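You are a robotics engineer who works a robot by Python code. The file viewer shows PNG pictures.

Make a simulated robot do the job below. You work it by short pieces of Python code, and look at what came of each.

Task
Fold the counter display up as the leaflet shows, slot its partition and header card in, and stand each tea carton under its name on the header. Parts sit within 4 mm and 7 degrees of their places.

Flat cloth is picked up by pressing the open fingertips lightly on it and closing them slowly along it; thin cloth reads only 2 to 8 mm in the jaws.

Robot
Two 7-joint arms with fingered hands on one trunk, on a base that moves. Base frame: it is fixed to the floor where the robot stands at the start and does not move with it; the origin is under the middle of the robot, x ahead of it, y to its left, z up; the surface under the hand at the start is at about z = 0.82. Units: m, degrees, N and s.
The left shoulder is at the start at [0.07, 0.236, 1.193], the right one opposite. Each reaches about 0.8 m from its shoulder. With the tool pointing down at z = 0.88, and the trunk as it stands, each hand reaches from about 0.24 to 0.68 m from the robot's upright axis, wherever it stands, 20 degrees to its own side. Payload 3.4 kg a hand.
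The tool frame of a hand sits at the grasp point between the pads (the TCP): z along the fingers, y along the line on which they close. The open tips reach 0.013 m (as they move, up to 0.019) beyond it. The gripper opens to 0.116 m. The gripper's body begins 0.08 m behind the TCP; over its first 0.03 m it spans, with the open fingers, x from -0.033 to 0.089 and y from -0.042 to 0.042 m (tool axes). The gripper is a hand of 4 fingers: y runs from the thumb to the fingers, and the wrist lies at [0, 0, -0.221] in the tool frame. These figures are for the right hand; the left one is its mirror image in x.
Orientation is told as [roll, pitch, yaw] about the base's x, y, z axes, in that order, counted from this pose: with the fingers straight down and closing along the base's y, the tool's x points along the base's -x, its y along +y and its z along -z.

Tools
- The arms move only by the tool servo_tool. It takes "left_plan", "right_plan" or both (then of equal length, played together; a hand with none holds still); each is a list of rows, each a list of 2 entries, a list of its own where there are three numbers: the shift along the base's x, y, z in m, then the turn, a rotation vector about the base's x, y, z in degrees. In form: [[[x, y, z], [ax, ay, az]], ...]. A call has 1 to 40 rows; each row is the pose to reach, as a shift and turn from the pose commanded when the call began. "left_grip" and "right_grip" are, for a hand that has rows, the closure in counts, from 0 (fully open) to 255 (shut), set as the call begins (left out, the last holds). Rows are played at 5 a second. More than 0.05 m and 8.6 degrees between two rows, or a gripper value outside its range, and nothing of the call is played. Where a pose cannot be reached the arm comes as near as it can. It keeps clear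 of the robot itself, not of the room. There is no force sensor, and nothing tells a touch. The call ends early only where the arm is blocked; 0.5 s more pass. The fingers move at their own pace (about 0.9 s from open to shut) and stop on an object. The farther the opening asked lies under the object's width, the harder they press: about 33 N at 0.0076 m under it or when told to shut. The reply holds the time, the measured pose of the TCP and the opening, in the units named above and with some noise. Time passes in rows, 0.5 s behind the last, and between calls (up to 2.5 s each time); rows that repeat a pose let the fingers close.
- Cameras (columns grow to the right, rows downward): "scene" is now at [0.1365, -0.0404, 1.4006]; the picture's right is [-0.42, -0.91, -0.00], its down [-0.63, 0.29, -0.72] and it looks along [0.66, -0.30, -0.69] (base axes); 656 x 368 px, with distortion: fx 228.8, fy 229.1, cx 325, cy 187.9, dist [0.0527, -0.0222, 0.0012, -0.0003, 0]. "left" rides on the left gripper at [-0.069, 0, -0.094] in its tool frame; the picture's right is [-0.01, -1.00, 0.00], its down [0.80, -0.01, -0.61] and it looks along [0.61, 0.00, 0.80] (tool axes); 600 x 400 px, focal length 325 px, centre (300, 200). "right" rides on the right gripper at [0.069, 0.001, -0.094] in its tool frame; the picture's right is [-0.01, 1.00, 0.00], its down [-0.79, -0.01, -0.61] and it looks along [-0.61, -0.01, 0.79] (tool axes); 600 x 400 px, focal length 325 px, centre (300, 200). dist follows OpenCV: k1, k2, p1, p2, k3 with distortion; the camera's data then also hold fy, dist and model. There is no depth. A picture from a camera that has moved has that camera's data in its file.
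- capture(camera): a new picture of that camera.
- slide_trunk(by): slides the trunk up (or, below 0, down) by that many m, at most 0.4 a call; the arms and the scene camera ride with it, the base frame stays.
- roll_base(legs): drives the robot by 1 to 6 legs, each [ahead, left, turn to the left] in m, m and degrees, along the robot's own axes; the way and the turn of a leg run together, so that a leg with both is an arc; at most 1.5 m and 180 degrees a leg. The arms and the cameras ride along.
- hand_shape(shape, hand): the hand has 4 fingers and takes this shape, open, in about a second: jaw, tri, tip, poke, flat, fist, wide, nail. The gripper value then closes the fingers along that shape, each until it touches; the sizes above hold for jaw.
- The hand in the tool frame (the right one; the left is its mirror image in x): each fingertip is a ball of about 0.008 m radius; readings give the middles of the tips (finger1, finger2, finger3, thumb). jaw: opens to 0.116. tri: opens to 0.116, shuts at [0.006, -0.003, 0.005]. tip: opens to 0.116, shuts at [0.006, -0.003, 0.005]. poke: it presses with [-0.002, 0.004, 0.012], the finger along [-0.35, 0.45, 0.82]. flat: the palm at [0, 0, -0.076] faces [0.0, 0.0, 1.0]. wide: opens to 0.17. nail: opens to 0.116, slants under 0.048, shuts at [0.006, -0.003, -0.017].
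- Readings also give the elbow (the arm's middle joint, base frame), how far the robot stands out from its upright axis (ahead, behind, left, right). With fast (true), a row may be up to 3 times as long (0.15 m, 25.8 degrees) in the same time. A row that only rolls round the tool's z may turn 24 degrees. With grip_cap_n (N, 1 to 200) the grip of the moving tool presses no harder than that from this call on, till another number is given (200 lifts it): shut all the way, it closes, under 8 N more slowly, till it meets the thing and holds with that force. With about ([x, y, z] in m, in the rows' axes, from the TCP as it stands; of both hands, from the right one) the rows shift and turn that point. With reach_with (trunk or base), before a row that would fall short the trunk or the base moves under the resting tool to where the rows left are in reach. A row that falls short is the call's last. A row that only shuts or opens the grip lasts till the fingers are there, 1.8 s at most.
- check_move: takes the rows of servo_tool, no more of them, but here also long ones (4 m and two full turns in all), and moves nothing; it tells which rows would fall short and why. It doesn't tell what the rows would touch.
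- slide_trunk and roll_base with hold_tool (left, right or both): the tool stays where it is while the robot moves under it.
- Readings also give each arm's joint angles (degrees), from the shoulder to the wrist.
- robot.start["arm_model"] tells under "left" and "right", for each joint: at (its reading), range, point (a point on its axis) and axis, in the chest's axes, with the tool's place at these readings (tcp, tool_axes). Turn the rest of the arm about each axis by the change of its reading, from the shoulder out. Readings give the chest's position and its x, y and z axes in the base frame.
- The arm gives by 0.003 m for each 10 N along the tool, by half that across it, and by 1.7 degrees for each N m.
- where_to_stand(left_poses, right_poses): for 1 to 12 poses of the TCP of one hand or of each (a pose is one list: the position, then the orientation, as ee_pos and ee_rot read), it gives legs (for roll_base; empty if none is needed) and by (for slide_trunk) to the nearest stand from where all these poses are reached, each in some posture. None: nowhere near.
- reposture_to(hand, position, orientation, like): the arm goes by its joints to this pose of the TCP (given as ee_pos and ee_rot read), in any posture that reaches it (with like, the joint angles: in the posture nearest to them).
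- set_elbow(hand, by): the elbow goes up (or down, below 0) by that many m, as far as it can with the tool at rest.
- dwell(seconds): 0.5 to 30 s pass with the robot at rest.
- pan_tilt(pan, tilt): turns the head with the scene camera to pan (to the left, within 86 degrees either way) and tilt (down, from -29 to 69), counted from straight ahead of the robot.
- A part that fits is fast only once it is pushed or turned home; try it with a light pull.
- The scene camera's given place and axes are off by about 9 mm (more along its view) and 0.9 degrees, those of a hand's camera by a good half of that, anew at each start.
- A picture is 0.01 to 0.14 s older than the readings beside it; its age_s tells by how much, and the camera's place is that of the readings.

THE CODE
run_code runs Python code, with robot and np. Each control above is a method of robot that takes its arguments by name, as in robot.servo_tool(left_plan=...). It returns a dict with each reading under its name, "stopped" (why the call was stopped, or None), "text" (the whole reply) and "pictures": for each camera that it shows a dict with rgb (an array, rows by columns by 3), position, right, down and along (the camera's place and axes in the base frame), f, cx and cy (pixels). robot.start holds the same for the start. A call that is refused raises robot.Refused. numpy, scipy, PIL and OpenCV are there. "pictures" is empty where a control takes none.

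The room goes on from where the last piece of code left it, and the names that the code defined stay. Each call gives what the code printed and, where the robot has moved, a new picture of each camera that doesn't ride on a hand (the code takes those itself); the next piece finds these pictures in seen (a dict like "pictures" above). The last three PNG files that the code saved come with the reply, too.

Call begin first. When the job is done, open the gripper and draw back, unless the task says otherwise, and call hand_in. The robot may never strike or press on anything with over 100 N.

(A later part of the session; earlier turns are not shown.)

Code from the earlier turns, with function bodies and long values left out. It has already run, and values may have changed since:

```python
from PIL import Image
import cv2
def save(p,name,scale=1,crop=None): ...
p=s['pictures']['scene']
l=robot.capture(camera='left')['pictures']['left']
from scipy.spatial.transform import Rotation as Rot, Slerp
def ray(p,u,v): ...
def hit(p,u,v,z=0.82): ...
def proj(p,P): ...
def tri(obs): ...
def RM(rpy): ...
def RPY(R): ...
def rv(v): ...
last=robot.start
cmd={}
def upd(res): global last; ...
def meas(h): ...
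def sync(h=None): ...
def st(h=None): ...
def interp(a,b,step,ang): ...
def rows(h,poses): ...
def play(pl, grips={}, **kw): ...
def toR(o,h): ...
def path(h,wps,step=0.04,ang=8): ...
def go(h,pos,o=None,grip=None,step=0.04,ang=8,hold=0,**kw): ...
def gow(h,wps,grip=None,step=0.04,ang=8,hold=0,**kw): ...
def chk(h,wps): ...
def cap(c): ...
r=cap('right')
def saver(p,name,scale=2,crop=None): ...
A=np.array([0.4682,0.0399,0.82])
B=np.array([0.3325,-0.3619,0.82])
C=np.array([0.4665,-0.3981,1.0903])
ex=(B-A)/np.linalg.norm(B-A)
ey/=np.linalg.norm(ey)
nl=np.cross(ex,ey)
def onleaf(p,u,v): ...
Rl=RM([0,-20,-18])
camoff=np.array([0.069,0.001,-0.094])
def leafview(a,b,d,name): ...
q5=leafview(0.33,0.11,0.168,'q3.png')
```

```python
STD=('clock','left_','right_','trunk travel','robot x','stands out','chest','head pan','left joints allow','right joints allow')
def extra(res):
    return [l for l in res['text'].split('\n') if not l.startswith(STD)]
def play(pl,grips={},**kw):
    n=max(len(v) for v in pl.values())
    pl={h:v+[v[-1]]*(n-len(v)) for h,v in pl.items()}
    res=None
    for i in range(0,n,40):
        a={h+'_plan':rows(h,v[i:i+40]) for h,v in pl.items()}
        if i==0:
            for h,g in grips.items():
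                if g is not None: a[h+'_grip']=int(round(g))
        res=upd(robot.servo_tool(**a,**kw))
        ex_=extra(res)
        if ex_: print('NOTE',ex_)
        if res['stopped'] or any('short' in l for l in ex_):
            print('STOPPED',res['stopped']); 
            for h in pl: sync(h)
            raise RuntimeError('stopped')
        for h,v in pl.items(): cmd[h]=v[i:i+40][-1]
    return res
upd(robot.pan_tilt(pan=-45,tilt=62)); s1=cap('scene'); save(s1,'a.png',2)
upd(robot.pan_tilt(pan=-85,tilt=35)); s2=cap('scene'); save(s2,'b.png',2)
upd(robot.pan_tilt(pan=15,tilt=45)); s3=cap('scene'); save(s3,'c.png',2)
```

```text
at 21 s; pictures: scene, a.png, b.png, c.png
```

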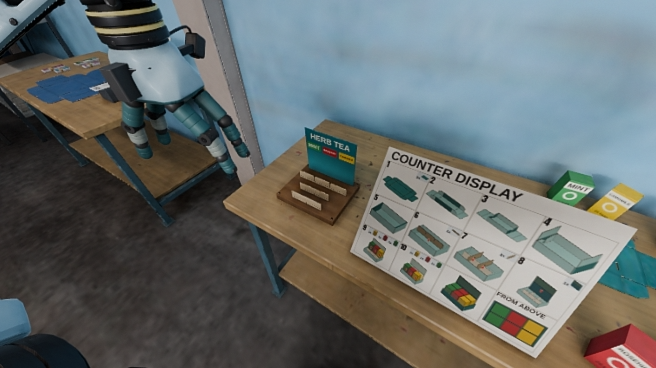

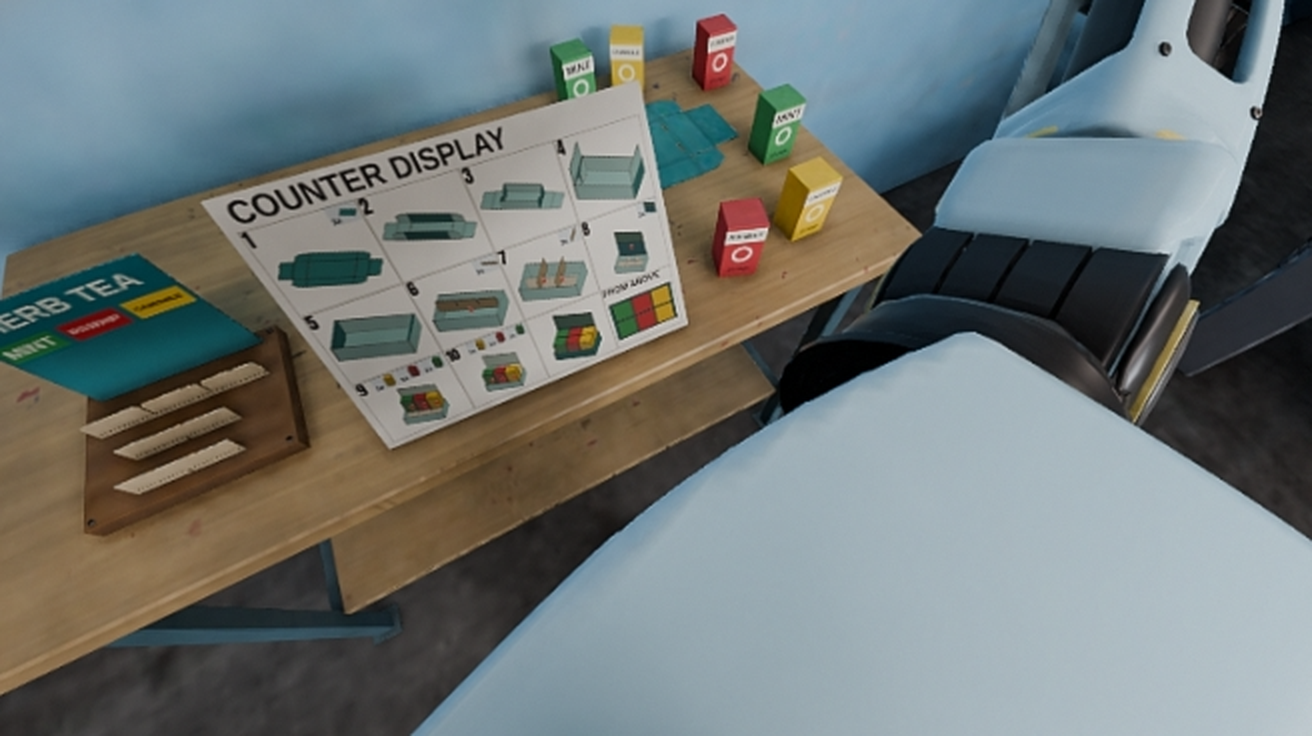

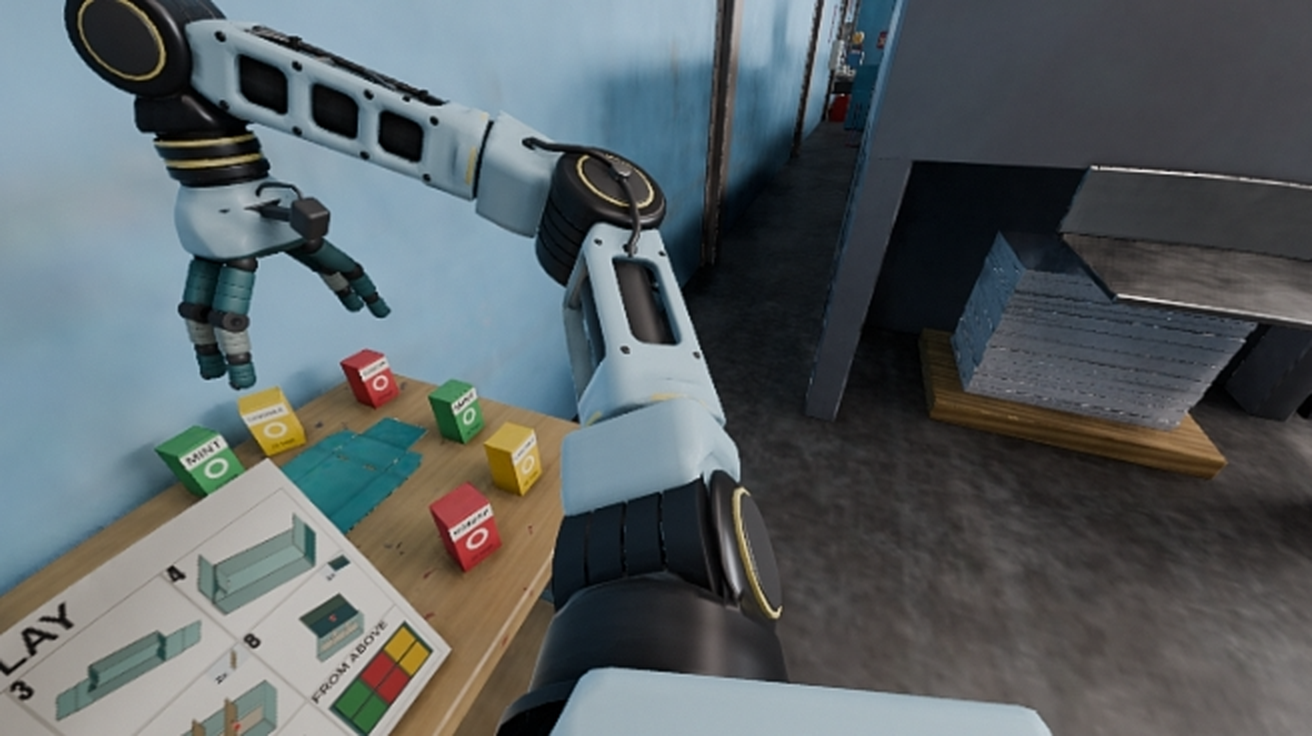

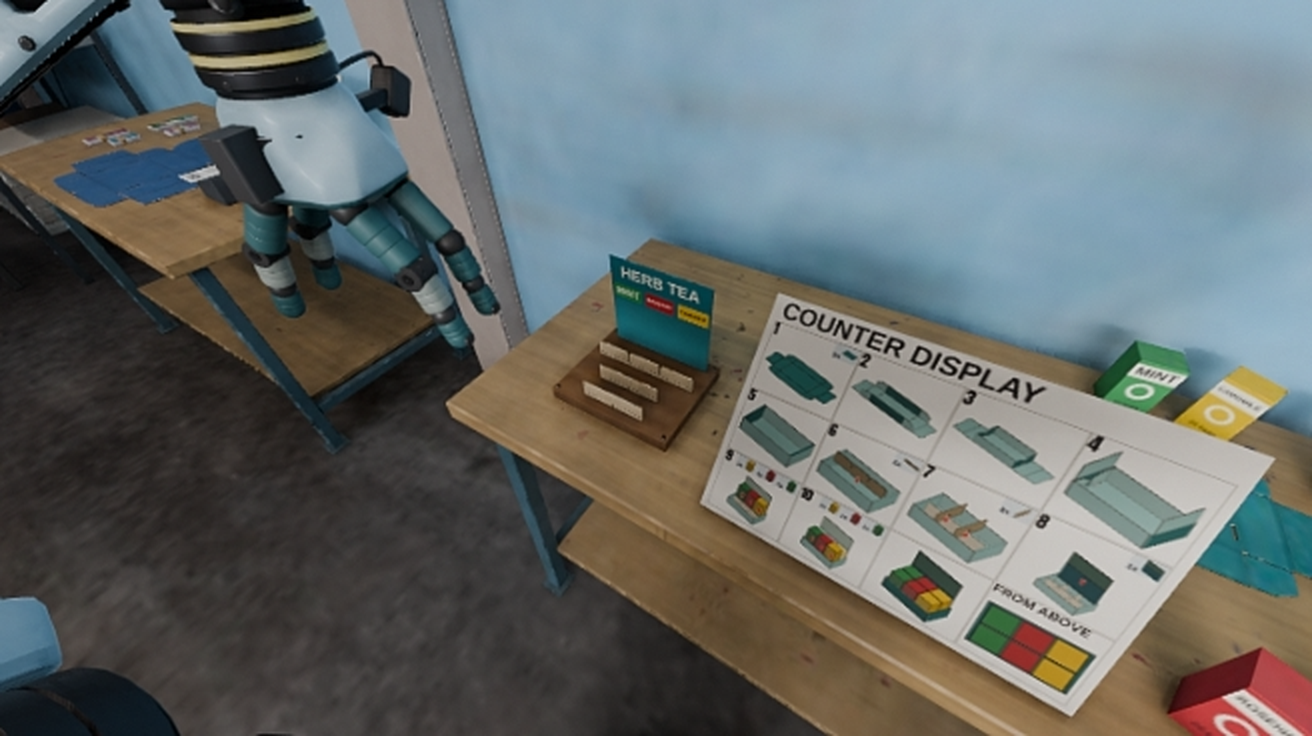

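```python
TH=-17.0
def Rz(a): return rv([0,0,a])
def toT(P): return Rz(-TH)@np.array(P)
def frT(P): return Rz(TH)@np.array(P,float)
print('legL',toT(hit(s3,556/2,592/2,0)),toT(hit(s1,393/2,640/2,0)),'legR',toT(hit(p,437,338,0)))
X,e=tri([(s3,558/2,548/2),(s1,346/2,612/2),(p,183,357)]);print('shelf',toT(X),e)
for z in (0.15,0.2,0.25,0.3): print(z,toT(hit(p,183,357,z)),toT(hit(p,443,315,z)))
print('machine leg',toT(hit(s2,820/2,420/2,0)),toT(hit(s2,1215/2,478/2,0)))
for z in (0.15,0.2,0.25,0.3): print(z,hit(l,440/1.5,72/1.5,z),hit(l,338/1.5,140/1.5,z),hit(l,543/1.5,140/1.5,z))
print('edge',toT(hit(l,285/1.5,0)),toT(hit(l,898/1.5,215/1.5)))
print('corners',toT(hit(s3,447/2,407/2)),toT(hit(s1,921/2,235/2)),toT(hit(s3,652/2,240/2)))
print('leaf',toT(A),toT(B),toT(C))
```

```text
legL [0.4147 0.5655 0.    ] [0.3893 0.5769 0.    ] legR [ 0.4037 -0.6175  0.    ]
shelf [0.4159 0.5024 0.3369] [array([-0.6,  1.8]), array([-0.5, -0.3]), array([ 0.1, -1.8])]
0.15 [0.4571 0.5888 0.15  ] [ 0.463  -0.6276  0.15  ]
0.2 [0.4446 0.5653 0.2   ] [ 0.4502 -0.6024  0.2   ]
0.25 [0.432  0.5418 0.25  ] [ 0.4374 -0.5773  0.25  ]
0.3 [0.4194 0.5183 0.3   ] [ 0.4246 -0.5521  0.3   ]
machine leg [-0.033  -1.9235  0.    ] [-1.5282 -2.1582  0.    ]
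0.15 [ 0.2344 -0.0019  0.15  ] [0.0873 0.2332 0.15  ] [ 0.0915 -0.2382  0.15  ]
0.2 [ 0.2455 -0.0028  0.2   ] [0.1049 0.2218 0.2   ] [ 0.1089 -0.2285  0.2   ]
0.25 [ 0.2565 -0.0037  0.25  ] [0.1225 0.2104 0.25  ] [ 0.1263 -0.2187  0.25  ]
0.3 [ 0.2675 -0.0045  0.3   ] [0.1401 0.1989 0.3   ] [ 0.1438 -0.209   0.3   ]
edge [0.383 0.229 0.82 ] [ 0.3803 -0.382   0.82  ]
corners [0.3788 0.6174 0.82  ] [ 0.3943 -0.662   0.82  ] [1.0335 0.6212 0.82  ]
leaf [0.4361 0.175  0.82  ] [ 0.4238 -0.2489  0.82  ] [ 0.5625 -0.2443  1.0903]
at 21 s; pictures: none, as the robot has not moved
```

```python
upd(robot.roll_base(legs=[[0,0,-17],[0.07,-0.40,0]])); print(extra(last), last['robot x, y, heading']); sync()
print(toT([*last['robot x, y, heading'][:2],0]))
upd(robot.pan_tilt(pan=0,tilt=45)); st()
s=cap('scene'); save(s,'a.png',3,(130,60,530,368))
l=cap('left'); save(l,'l.png',2)
```

```text
[] [-0.0514, -0.4012, -17.2]
[ 0.0681 -0.3987  0.    ]
left [0.3763, -0.2356, 1.2002] [0.0, 0.1, -17.2] w 0.1158 err [ 0.1 -0.4  0.1] J [131.5, 67.7, -93.4, 112.8, -60.1, 115.3, -38.6] t 27.0
right [0.2206, -0.9543, 1.2001] [0.0, -0.2, -35.1] w 0.1161 err [ 0.1 -0.5 -0.2] J [-25.9, 112.2, 49.6, 84.4, 109.1, -112.3, -59.7] t 27.0
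at 27 s; pictures: scene, a.png, l.png
```

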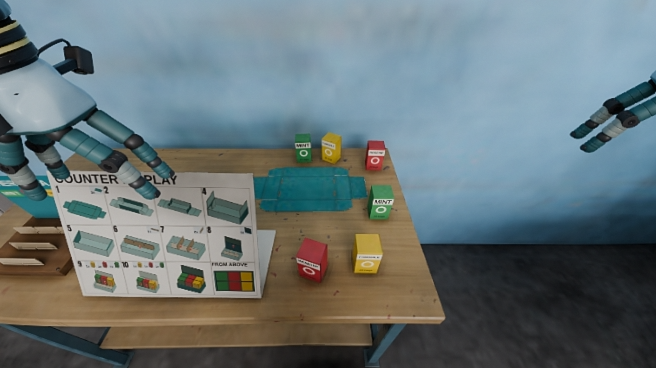

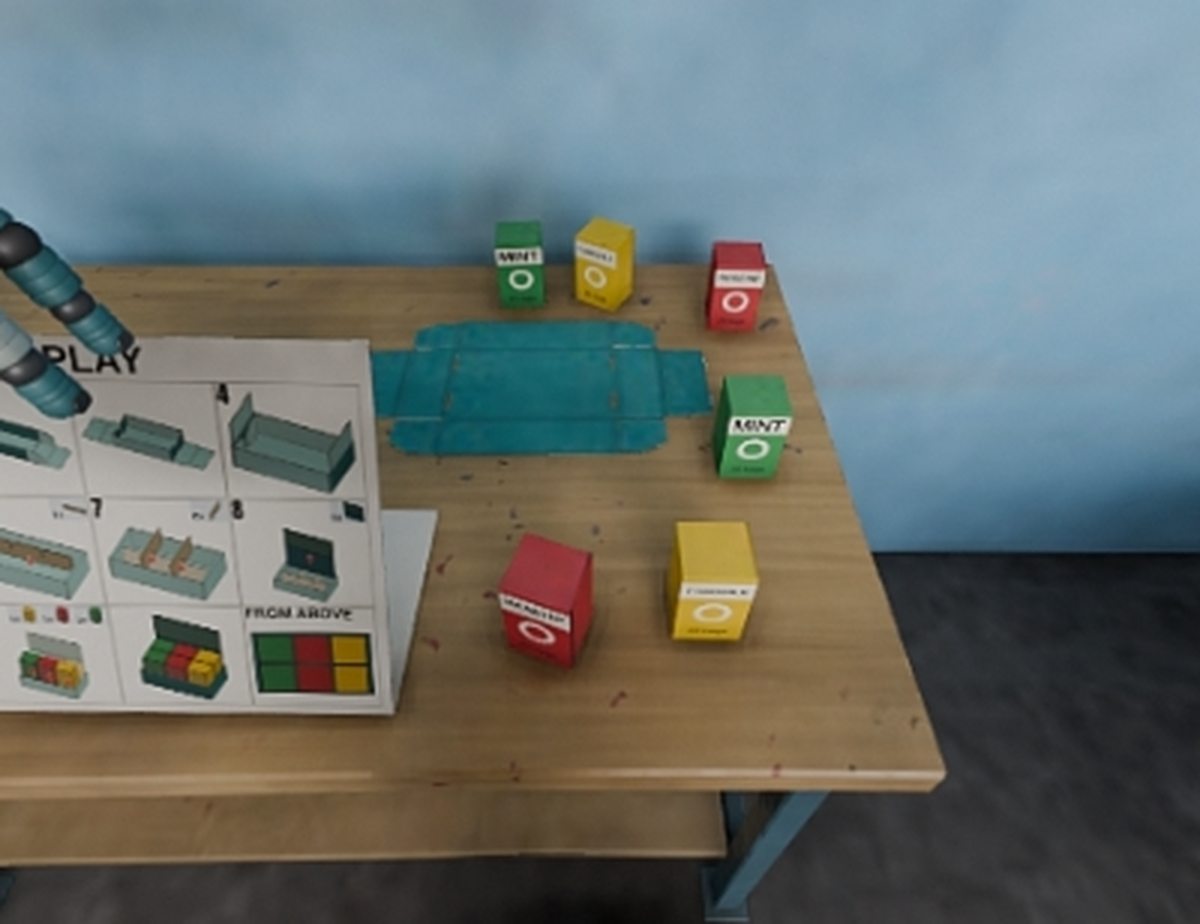

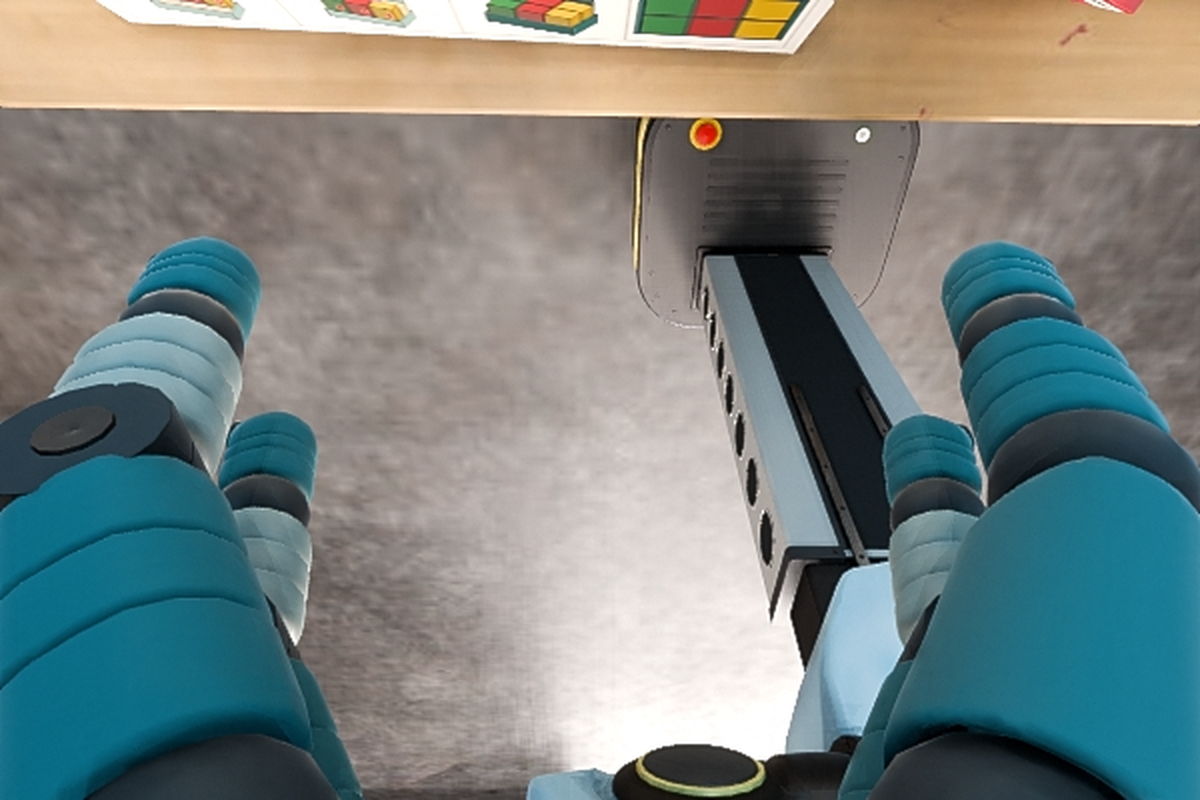

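```python
W=Rz(-TH)   # base->table
def meas(h): return W@np.array(last[h+'_ee_pos'],float),W@RM(last[h+'_ee_rot'])
def rows(h,poses):
    p0,Q0=cmd[h]
    return [[[float(x) for x in W.T@(p-p0)],[float(x) for x in W.T@np.degrees(Rot.from_matrix(Q@Q0.T).as_rotvec())]] for p,Q in poses]
def camT(p):
    q=dict(p)
    for k in ('position','right','down','along'): q[k]=W@np.array(p[k],float)
    return q
def cap(c): return camT(robot.capture(camera=c)['pictures'][c])
def st(h=None):
    for k in ([h] if h else ['left','right']):
        m=meas(k)
        print(k,np.round(m[0],4),np.round(RPY(m[1]),1),'w',last[k+'_grip_width'],'err',np.round((m[0]-cmd[k][0])*1000,1),'J',last[k+'_joint angles'],'elb',np.round(W@last[k+'_elbow'],3),'t',last['clock'])
def base(): 
    b=last['robot x, y, heading']; return np.round(W@[b[0],b[1],0],4)[:2],b[2]-TH,last['chest position'][2]
def tips(h):
    p,Q=meas(h); return p+np.array(last[h+'_fingertips'])@Q.T
sync(); st()
s=camT(s); l=camT(l); pT=camT(p); s1T=camT(s1)
def S(u,v): return (130+u/3,60+v/3)
for n,uv in dict(bl1=(410,453),bl2=(645,453),bl3=(632,322),bl4=(437,322),f1=(450,347),f2=(613,347),f3=(620,419),f4=(443,419),endR=(712,412),endR2=(704,352),tFR=(945,772),tBR=(772,265),lfB=(437,512),lfF=(394,713),leg=(726,915),mint=(523,307),yel=(612,310),red=(731,332),grn=(748,477),yelF=(707,639),redF=(570,667)).items():
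    print(n,hit(s,*S(*uv),0.82 if n!='leg' else 0))
print('shelf',tri([(s,*S(727,855)),(pT,443,315),(s1T,776/2,393/2)]))
l0=camT(robot.start['pictures']['scene'])
go('right',[0.58,-0.40,1.15],[0,0,0]); st('right')
r=cap('right'); saver(r,'r.png',2)
```

```text
left [ 0.4287 -0.1153  1.2002] [ 0.   0.1 -0.2] w 0.1158 err [0. 0. 0.] J [131.5, 67.7, -93.4, 112.8, -60.1, 115.3, -38.6] elb [0.239 0.081 1.279] t 27.0
right [ 0.49   -0.8481  1.2001] [  0.   -0.2 -18.1] w 0.1161 err [0. 0. 0.] J [-25.9, 112.2, 49.6, 84.4, 109.1, -112.3, -59.7] elb [ 0.209 -0.879  1.297] t 27.0
bl1 [ 0.6863 -0.2098  0.82  ]
bl2 [ 0.6857 -0.464   0.82  ]
bl3 [ 0.9058 -0.4608  0.82  ]
bl4 [ 0.9058 -0.2056  0.82  ]
f1 [ 0.8571 -0.2292  0.82  ]
f2 [ 0.857  -0.4344  0.82  ]
f3 [ 0.7351 -0.4387  0.82  ]
f4 [ 0.7355 -0.2381  0.82  ]
endR [ 0.7459 -0.5444  0.82  ]
endR2 [ 0.8475 -0.5478  0.82  ]
tFR [ 0.3797 -0.6696  0.82  ]
tBR [ 1.0319 -0.6676  0.82  ]
lfB [ 0.6104 -0.2505  0.82  ]
lfF [ 0.4205 -0.246   0.82  ]
leg [ 0.4084 -0.6249  0.    ]
mint [ 0.9371 -0.3159  0.82  ]
yel [ 0.9307 -0.4352  0.82  ]
red [ 0.8855 -0.5871  0.82  ]
grn [ 0.6536 -0.5698  0.82  ]
yelF [ 0.48   -0.5044  0.82  ]
redF [ 0.4558 -0.3862  0.82  ]
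shelf (array([ 0.4499, -0.606 ,  0.1914]), [array([ 0. , -0.1]), array([0.1, 0.6]), array([-0.2, -0.4])])
NOTE ['right hand out of reach, approached as far as the arm can: row 9 (row 9: joint 1, 2 at its end (1 is at the shoulder); short by 0.029 m and 1.0 degrees)']
STOPPED None
Traceback (most recent call last):
  File "code11", line 27, in <module>
    go('right',[0.58,-0.40,1.15],[0,0,0]); st('right')
    ~~^^^^^^^^^^^^^^^^^^^^^^^^^^^^^^^^^^^
  File "code3", line 55, in go
    return play({h:ps},{h:grip},**kw)
  File "code8", line 20, in play
    raise RuntimeError('stopped')
RuntimeError: stopped
at 30 s; pictures: scene
```

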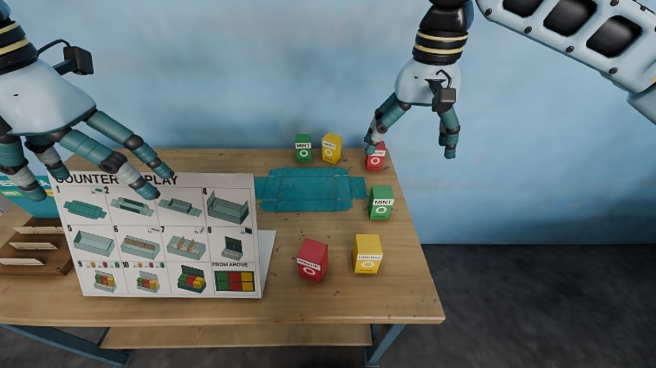

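```python
st()
AM=robot.start['arm_model']
def fk_chest(h,q,full=False):
    m=AM[h]; Rr=np.eye(3); t=np.zeros(3); pts=[];axs=[]
    for i in range(7):
        a=np.array(m['axis'][i]);a/=np.linalg.norm(a);pt=np.array(m['point'][i])
        pts.append(Rr@pt+t);axs.append(Rr@a)
        Ri=Rot.from_rotvec(a*np.radians(q[i]-m['at'][i])).as_matrix()
        t=t+Rr@(pt-Ri@pt); Rr=Rr@Ri
    P=Rr@np.array(m['tcp'])+t; Q=Rr@np.array(m['tool_axes']).T
    return (P,Q,np.array(pts),np.array(axs)) if full else (P,Q)
def chest():
    return W@np.array(last['chest position']),W@np.array(last['chest axes']).T
def fk(h,q,ch=None):
    c,Cq=ch or chest(); P,Q,pts,axs=fk_chest(h,q,True); return c+Cq@P,Cq@Q,c+pts@Cq.T,axs@Cq.T
for h in ('left','right'):
    P,Q,pts,_=fk(h,last[h+'_joint angles']); print(P-meas(h)[0],RPY(Q),pts)
def ik(h,P,Q,q0,ch=None,it=100,pref=None):
    q=np.array(q0,float); rg=np.array(AM[h]['range']); lo=rg[:,0]+3;hi=rg[:,1]-3
    for k in range(it):
        p_,Q_,pts,axs=fk(h,q,ch)
        e=np.r_[P-p_,0.25*Rot.from_matrix(Q@Q_.T).as_rotvec()]
        if np.linalg.norm(e)<2e-4: return q,True
        J=np.vstack([np.cross(axs,p_-pts).T,0.25*axs.T])
        free=np.ones(7,bool)
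        for _ in range(3):
            Jf=J*free
            dq=np.degrees(Jf.T@np.linalg.solve(Jf@Jf.T+1e-4*np.eye(6),e))
            bad=((q<=lo)&(dq<0))|((q>=hi)&(dq>0))
            if not bad.any(): break
            free&=~bad
        m=np.abs(dq).max()
        if m>15: dq*=15/m
        q=np.clip(q+dq,lo,hi)
    return q,False
def margin(h,q):
    rg=np.array(AM[h]['range']); return np.minimum(q-rg[:,0],rg[:,1]-q).min()
rng=np.random.default_rng(0)
def iks(h,P,Q,ch=None,n=30,show=True):
    rg=np.array(AM[h]['range']);out=[]
    for i in range(n):
        q,ok=ik(h,np.array(P,float),Q,rng.uniform(rg[:,0],rg[:,1]),ch,60)
        if ok: out.append(q)
    out.sort(key=lambda q:-margin(h,q))
    if show:
        for q in out[:12]: print(np.round(q),'m',round(margin(h,q)),'elb',np.round(fk(h,q,ch)[2][3],3))
    return out
import time;t0=time.time()
o=iks('right',[0.58,-0.40,1.10],RM([0,0,0]));print(time.time()-t0)
o=iks('right',[0.58,-0.45,0.85],RM([0,0,0]))
```

```text
left [ 0.4276 -0.114   1.1998] [-0.1  0.1 -0.2] w 0.1158 err [-1.1  1.3 -0.4] J [131.5, 67.8, -93.3, 113.0, -60.0, 115.2, -38.5] elb [0.236 0.08  1.28 ] t 29.5
right [ 0.5495 -0.5375  1.168 ] [ 0.  -0.2 -5.9] w 0.1161 err [0. 0. 0.] J [-65.1, 146.5, 91.0, 86.4, 110.0, -105.5, -28.4] elb [ 0.359 -0.761  1.3  ] t 29.5
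[-0.0027  0.0025  0.0016] [-0.1449 -0.058  -0.1784] [[ 0.1401 -0.2255  1.1958]
 [ 0.1402 -0.1586  1.1957]
 [ 0.1634 -0.0826  1.216 ]
 [ 0.2388  0.0839  1.2799]
 [ 0.309   0.0353  1.3344]
 [ 0.4247 -0.1109  1.4228]
 [ 0.4247 -0.1111  1.3678]]
[-0.0029  0.0036  0.0017] [-0.1778 -0.3748 -5.8645] [[ 0.1396 -0.5639  1.1967]
 [ 0.1394 -0.6308  1.1969]
 [ 0.2014 -0.676   1.2258]
 [ 0.3603 -0.7579  1.3003]
 [ 0.4336 -0.6977  1.3359]
 [ 0.5452 -0.5331  1.3911]
 [ 0.5455 -0.5333  1.3361]]
[ 115.    8. -104.   67.  117.  -90.  -33.] m 25 elb [ 0.391 -0.639  1.307]
[ 91.   6. -67.  67. -98. 112. 150.] m 3 elb [ 0.414 -0.632  1.214]
[  91.    6.  -66.   67.   81. -112.  -30.] m 3 elb [ 0.414 -0.631  1.212]
[ 91.   6. -66.  67. -99. 112. 150.] m 3 elb [ 0.414 -0.631  1.212]
[ 138.   -8. -144.   67.  -19.   74.  128.] m 3 elb [ 0.338 -0.576  1.379]
2.0465424060821533
[  64.   17.  -75.   75. -116.   90.  145.] m 25 elb [ 0.385 -0.684  1.085]
[  74.   18.  -90.   75. -104.   82.  148.] m 24 elb [ 0.398 -0.689  1.122]
[  97.   11. -125.   75.  107.  -60.  -33.] m 22 elb [ 0.412 -0.66   1.215]
[  59.   15.  -67.   75. -122.   94.  143.] m 21 elb [ 0.377 -0.677  1.066]
[  56.   14.  -64.   75. -126.   96.  142.] m 19 elb [ 0.373 -0.673  1.057]
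[  37.   -5.  -28.   75.   14. -110.  -59.] m 5 elb [ 0.323 -0.594  0.995]
at 30 s; pictures: none, as the robot has not moved
```

```python
def repost(h,P,o,like=None):
    Q=toR(o,h); Pb=W.T@np.array(P,float); rp=RPY(W.T@Q)
    kw={} if like is None else dict(like=[float(x) for x in like])
    res=upd(robot.reposture_to(hand=h,position=[float(x) for x in Pb],orientation=[float(x) for x in rp],**kw))
    if extra(res): print(extra(res),res['stopped'])
    sync(h)
    if np.linalg.norm(cmd[h][0]-P)<0.006: cmd[h]=(np.array(P,float),Q)
    return res
repost('right',[0.55,-0.52,1.15],[0,0,0],[115,8,-104,67,117,-90,-33]); st('right')
go('right',[0.60,-0.42,1.05],[0,0,0]); st('right')
r=cap('right'); saver(r,'r.png',2)
```

```text
right [ 0.5497 -0.5212  1.1496] [-0.1  0.2 -0.1] w 0.1161 err [-0.3 -1.2 -0.4] J [121.5, 30.8, -100.9, 86.6, 116.5, -97.3, -35.0] elb [ 0.354 -0.749  1.32 ] t 34.4
right [ 0.6    -0.4203  1.0501] [-0.2  0.3 -0.1] w 0.1161 err [ 0.  -0.3  0.1] J [110.0, 9.6, -106.0, 67.7, 113.0, -86.7, -35.4] elb [ 0.401 -0.654  1.283] t 35.8
at 36 s; pictures: scene, r.png
```

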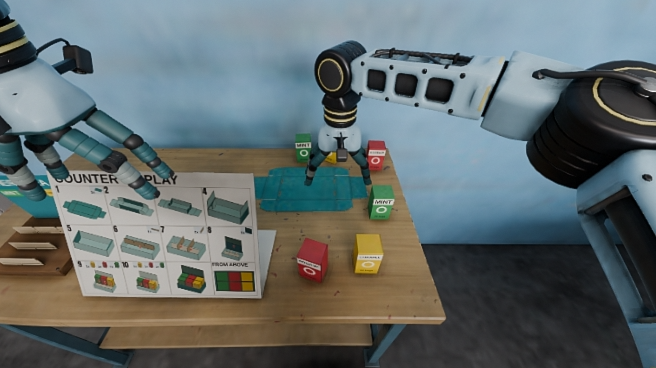

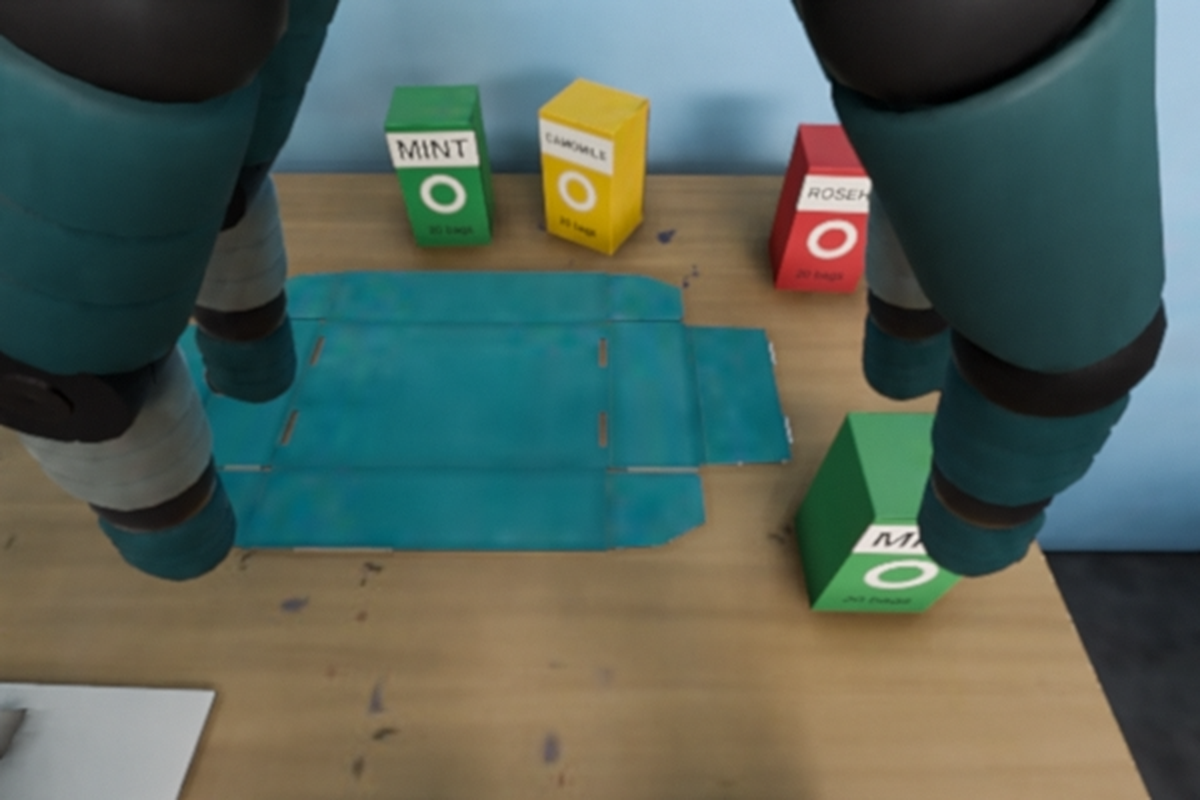

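```python
from PIL import ImageDraw
def ortho(p,n0,n1,t0,t1,z=0.822,res=0.0004,name=None,grid=0.02,marks=()):
    # picture: up = +n, left = +t
    ns=np.arange(n1,n0,-res);ts=np.arange(t1,t0,-res)
    N,T=np.meshgrid(ns,ts,indexing='ij')
    P=np.stack([N.ravel(),T.ravel(),np.full(N.size,z)],1)-p['position']
    c=np.stack([P@p['right'],P@p['down'],P@p['along']],1); x=c[:,0]/c[:,2];y=c[:,1]/c[:,2]
    if p.get('dist') is not None:
        k1,k2,p1,p2,k3=p['dist'];r2=x*x+y*y;f=1+k1*r2+k2*r2*r2
        x,y=x*f+2*p1*x*y+p2*(r2+2*x*x),y*f+p1*(r2+2*y*y)+2*p2*x*y
    u=(x*p['f']+p['cx']-0.5).reshape(N.shape).astype('f4');v=(y*p.get('fy',p['f'])+p['cy']-0.5).reshape(N.shape).astype('f4')
    u[(c[:,2]<=0).reshape(N.shape)]=-9
    im=Image.fromarray(cv2.remap(p['rgb'],u,v,cv2.INTER_CUBIC)); d=ImageDraw.Draw(im)
    if grid:
        gn=np.arange(np.ceil(n0/grid),n1/grid)*grid; gt=np.arange(np.ceil(t0/grid),t1/grid)*grid
        for a in gn:
            d.text((2,(n1-a)/res-5),'%.2f'%a,fill=(255,255,0))
            for b in gt:
                X,Y=(t1-b)/res,(n1-a)/res; d.line([X-2,Y,X+2,Y],fill=(255,255,0));d.line([X,Y-2,X,Y+2],fill=(255,255,0))
        for b in gt: d.text(((t1-b)/res-12,2),'%.2f'%b,fill=(255,255,0))
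    for m in marks:
        X,Y=(t1-m[1])/res,(n1-m[0])/res; d.ellipse([X-3,Y-3,X+3,Y+3],outline=(255,0,0))
    if name: im.save(name)
    return im
ortho(r,0.64,1.0,-0.64,-0.16,name='o.png')
go('right',[0.65,-0.45,0.95],[0,0,0]); st('right')
r2=cap('right'); saver(r2,'r.png',2)
ortho(r2,0.66,0.93,-0.58,-0.32,res=0.00025,name='o2.png')
```

```text
right [ 0.6488 -0.4495  0.9486] [-0.1  0.3 -0. ] w 0.1161 err [-1.2  0.5 -1.4] J [96.9, 6.6, -109.8, 53.7, 107.1, -79.1, -45.7] elb [ 0.414 -0.639  1.224] t 37.1
at 37 s; pictures: scene, o.png, r.png, o2.png
```

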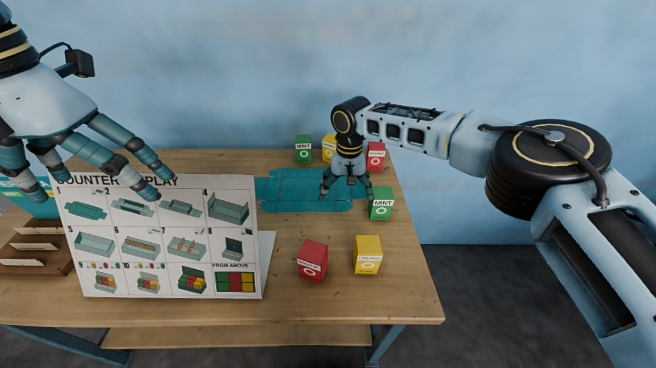

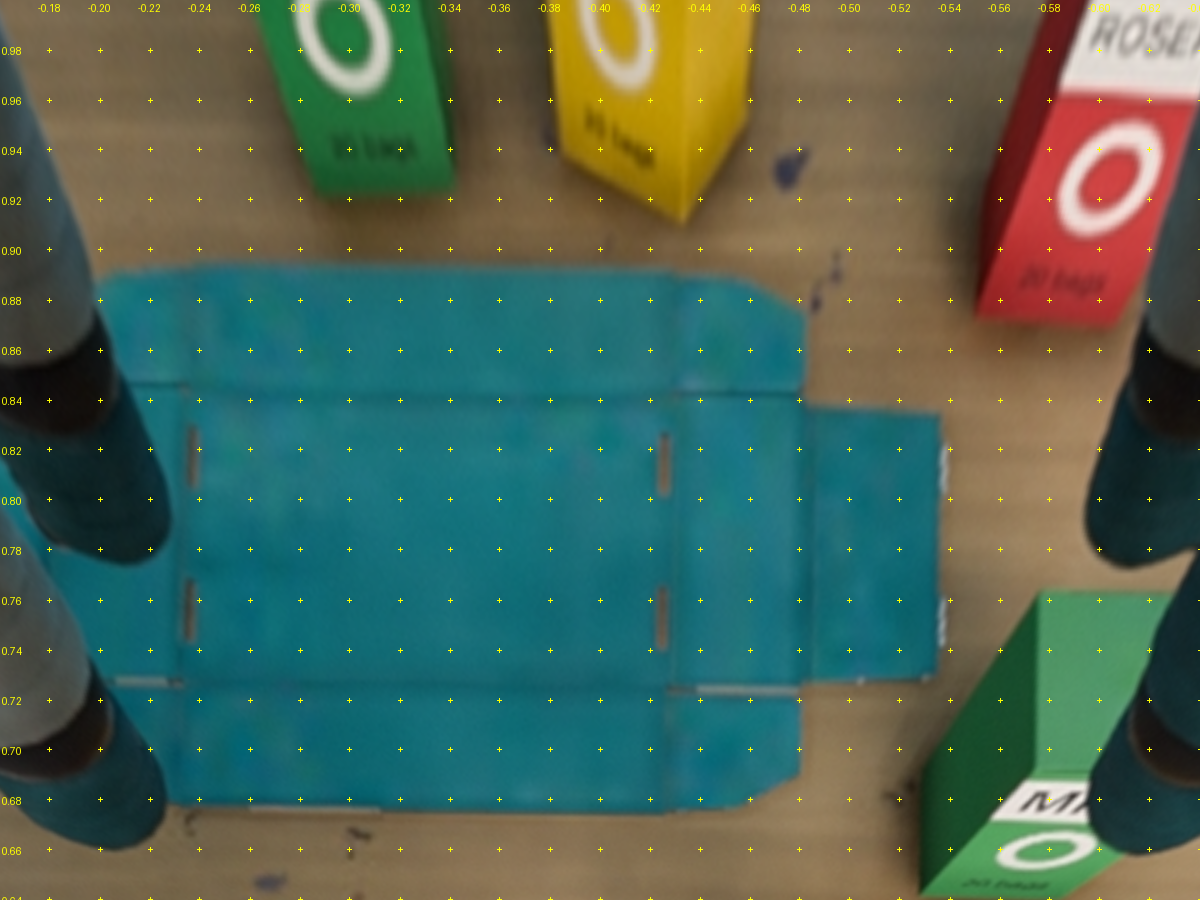

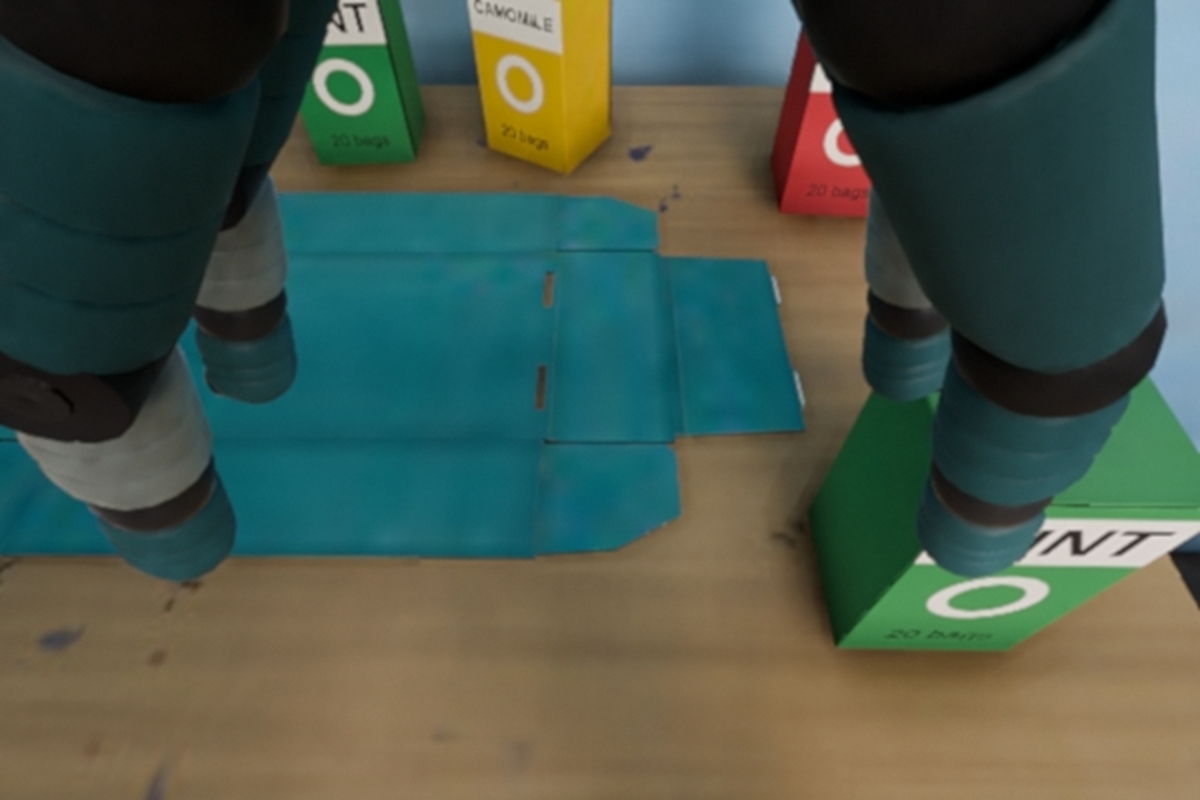

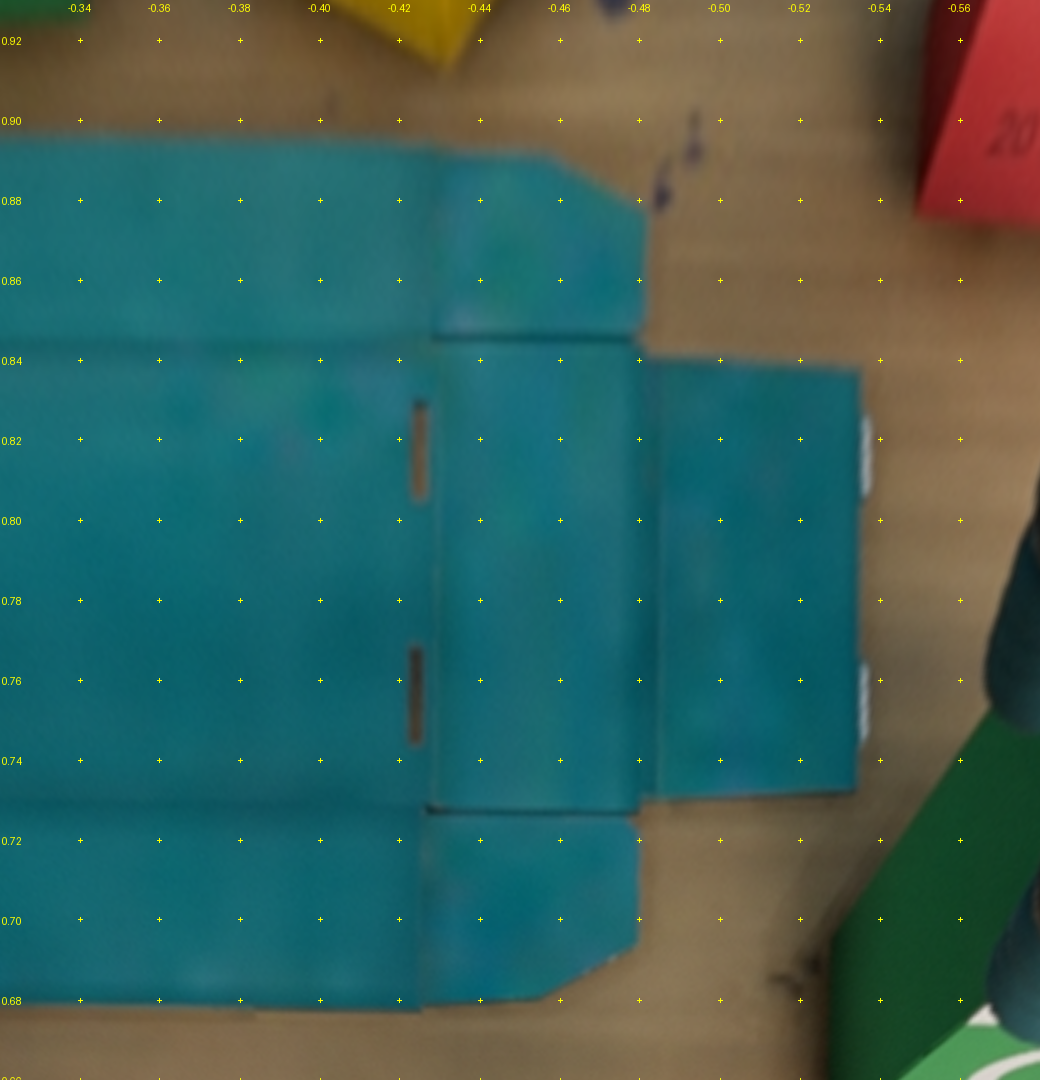

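```python
go('right',[0.50,-0.45,1.08],[0,0,0])
def shape(h,sn):
    res=upd(robot.hand_shape(shape=sn,hand=h)); 
    if extra(res): print(extra(res))
def grip(h,g,n=3,**kw): return play({h:[cmd[h]]*n},{h:g},**kw)
ims=[];ims2=[]
for sn,gs in (('jaw',(128,)),('nail',(0,150,200,255)),('poke',(None,)),('flat',(None,)),('tri',(128,)),('tip',(200,)),('wide',(0,80,160)),('fist',(None,))):
    shape('right',sn)
    for g in gs:
        if g is not None: grip('right',g)
        print(sn,g,last['right_grip_width'],last['right_fingertips'])
        a=Image.fromarray(cap('right')['rgb']).rotate(180).resize((375,250));ImageDraw.Draw(a).text((5,5),f'{sn} {g}',fill='yellow');ims.append(a)
        a=Image.fromarray(cap('scene')['rgb']).crop((300,90,440,230)).resize((350,350),Image.LANCZOS);ImageDraw.Draw(a).text((5,5),f'{sn} {g}',fill='yellow');ims2.append(a)
def tile(ims,nc,name):
    w,h=ims[0].size; o=Image.new('RGB',(w*nc,h*((len(ims)+nc-1)//nc)))
    for i,a in enumerate(ims): o.paste(a,(w*(i%nc),h*(i//nc)))
    o.save(name)
tile(ims,4,'t1.png');tile(ims2,5,'t2.png')
shape('right','jaw')
```

```text
jaw 128 0.0563 [[0.0191, 0.0359, 0.0049], [-0.0185, 0.0359, 0.0044], [-0.0194, -0.0362, 0.0046], [0.0192, -0.0364, 0.005]]
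nail 0 0.1159 [[0.0185, 0.0657, 0.0042], [-0.0192, 0.0664, 0.005], [-0.0194, -0.0654, 0.0053], [0.0188, -0.0663, 0.0056]]
nail 150 0.0473 [[0.019, 0.0282, -0.0135], [-0.0191, 0.0282, -0.0134], [-0.0191, -0.0283, -0.0138], [0.0198, -0.0279, -0.0137]]
nail 200 0.0252 [[0.0193, 0.0211, -0.0164], [-0.0183, 0.0214, -0.017], [-0.0194, -0.0209, -0.0167], [0.019, -0.02, -0.017]]
nail 255 0.0 [[0.0192, 0.0049, -0.0179], [-0.019, 0.0038, -0.0191], [-0.0184, -0.005, -0.018], [0.0191, -0.0047, -0.0191]]
poke None 0.0 [[0.0183, 0.0106, -0.0185], [-0.0188, 0.0122, -0.0172], [-0.0191, -0.0117, -0.0185], [0.0019, 0.0031, 0.006]]
flat None 0.0 [[0.0191, 0.019, 0.0138], [-0.0193, 0.0112, 0.0129], [-0.0193, -0.0117, 0.0132], [0.0091, 0.0164, 0.0033]]
tri 128 0.0574 [[0.0192, 0.0371, 0.0052], [-0.0192, 0.0375, 0.0055], [-0.0193, -0.0373, 0.0049], [0.0185, -0.0369, 0.0044]]
tip 200 0.0239 [[0.0192, 0.0203, 0.0032], [-0.0191, 0.02, 0.0036], [-0.0192, -0.0198, 0.0043], [0.0182, -0.0193, 0.0053]]
wide 0 0.1695 [[0.0193, 0.0938, -0.0131], [-0.0189, 0.0944, -0.0132], [-0.0191, -0.0948, -0.0146], [0.0182, -0.0931, -0.0131]]
wide 80 0.1159 [[0.019, 0.0665, 0.005], [-0.0193, 0.067, 0.0049], [-0.0193, -0.067, 0.0056], [0.0188, -0.0667, 0.0055]]
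wide 160 0.0626 [[0.019, 0.0388, 0.0049], [-0.0182, 0.0391, 0.0034], [-0.0182, -0.0391, 0.0036], [0.0194, -0.0397, 0.0054]]
fist None 0.0 [[0.0194, -0.02, -0.0047], [-0.0188, 0.0025, 0.0092], [-0.0186, -0.008, 0.011], [0.0178, -0.026, 0.0134]]
at 65 s; pictures: scene, t1.png, t2.png
```

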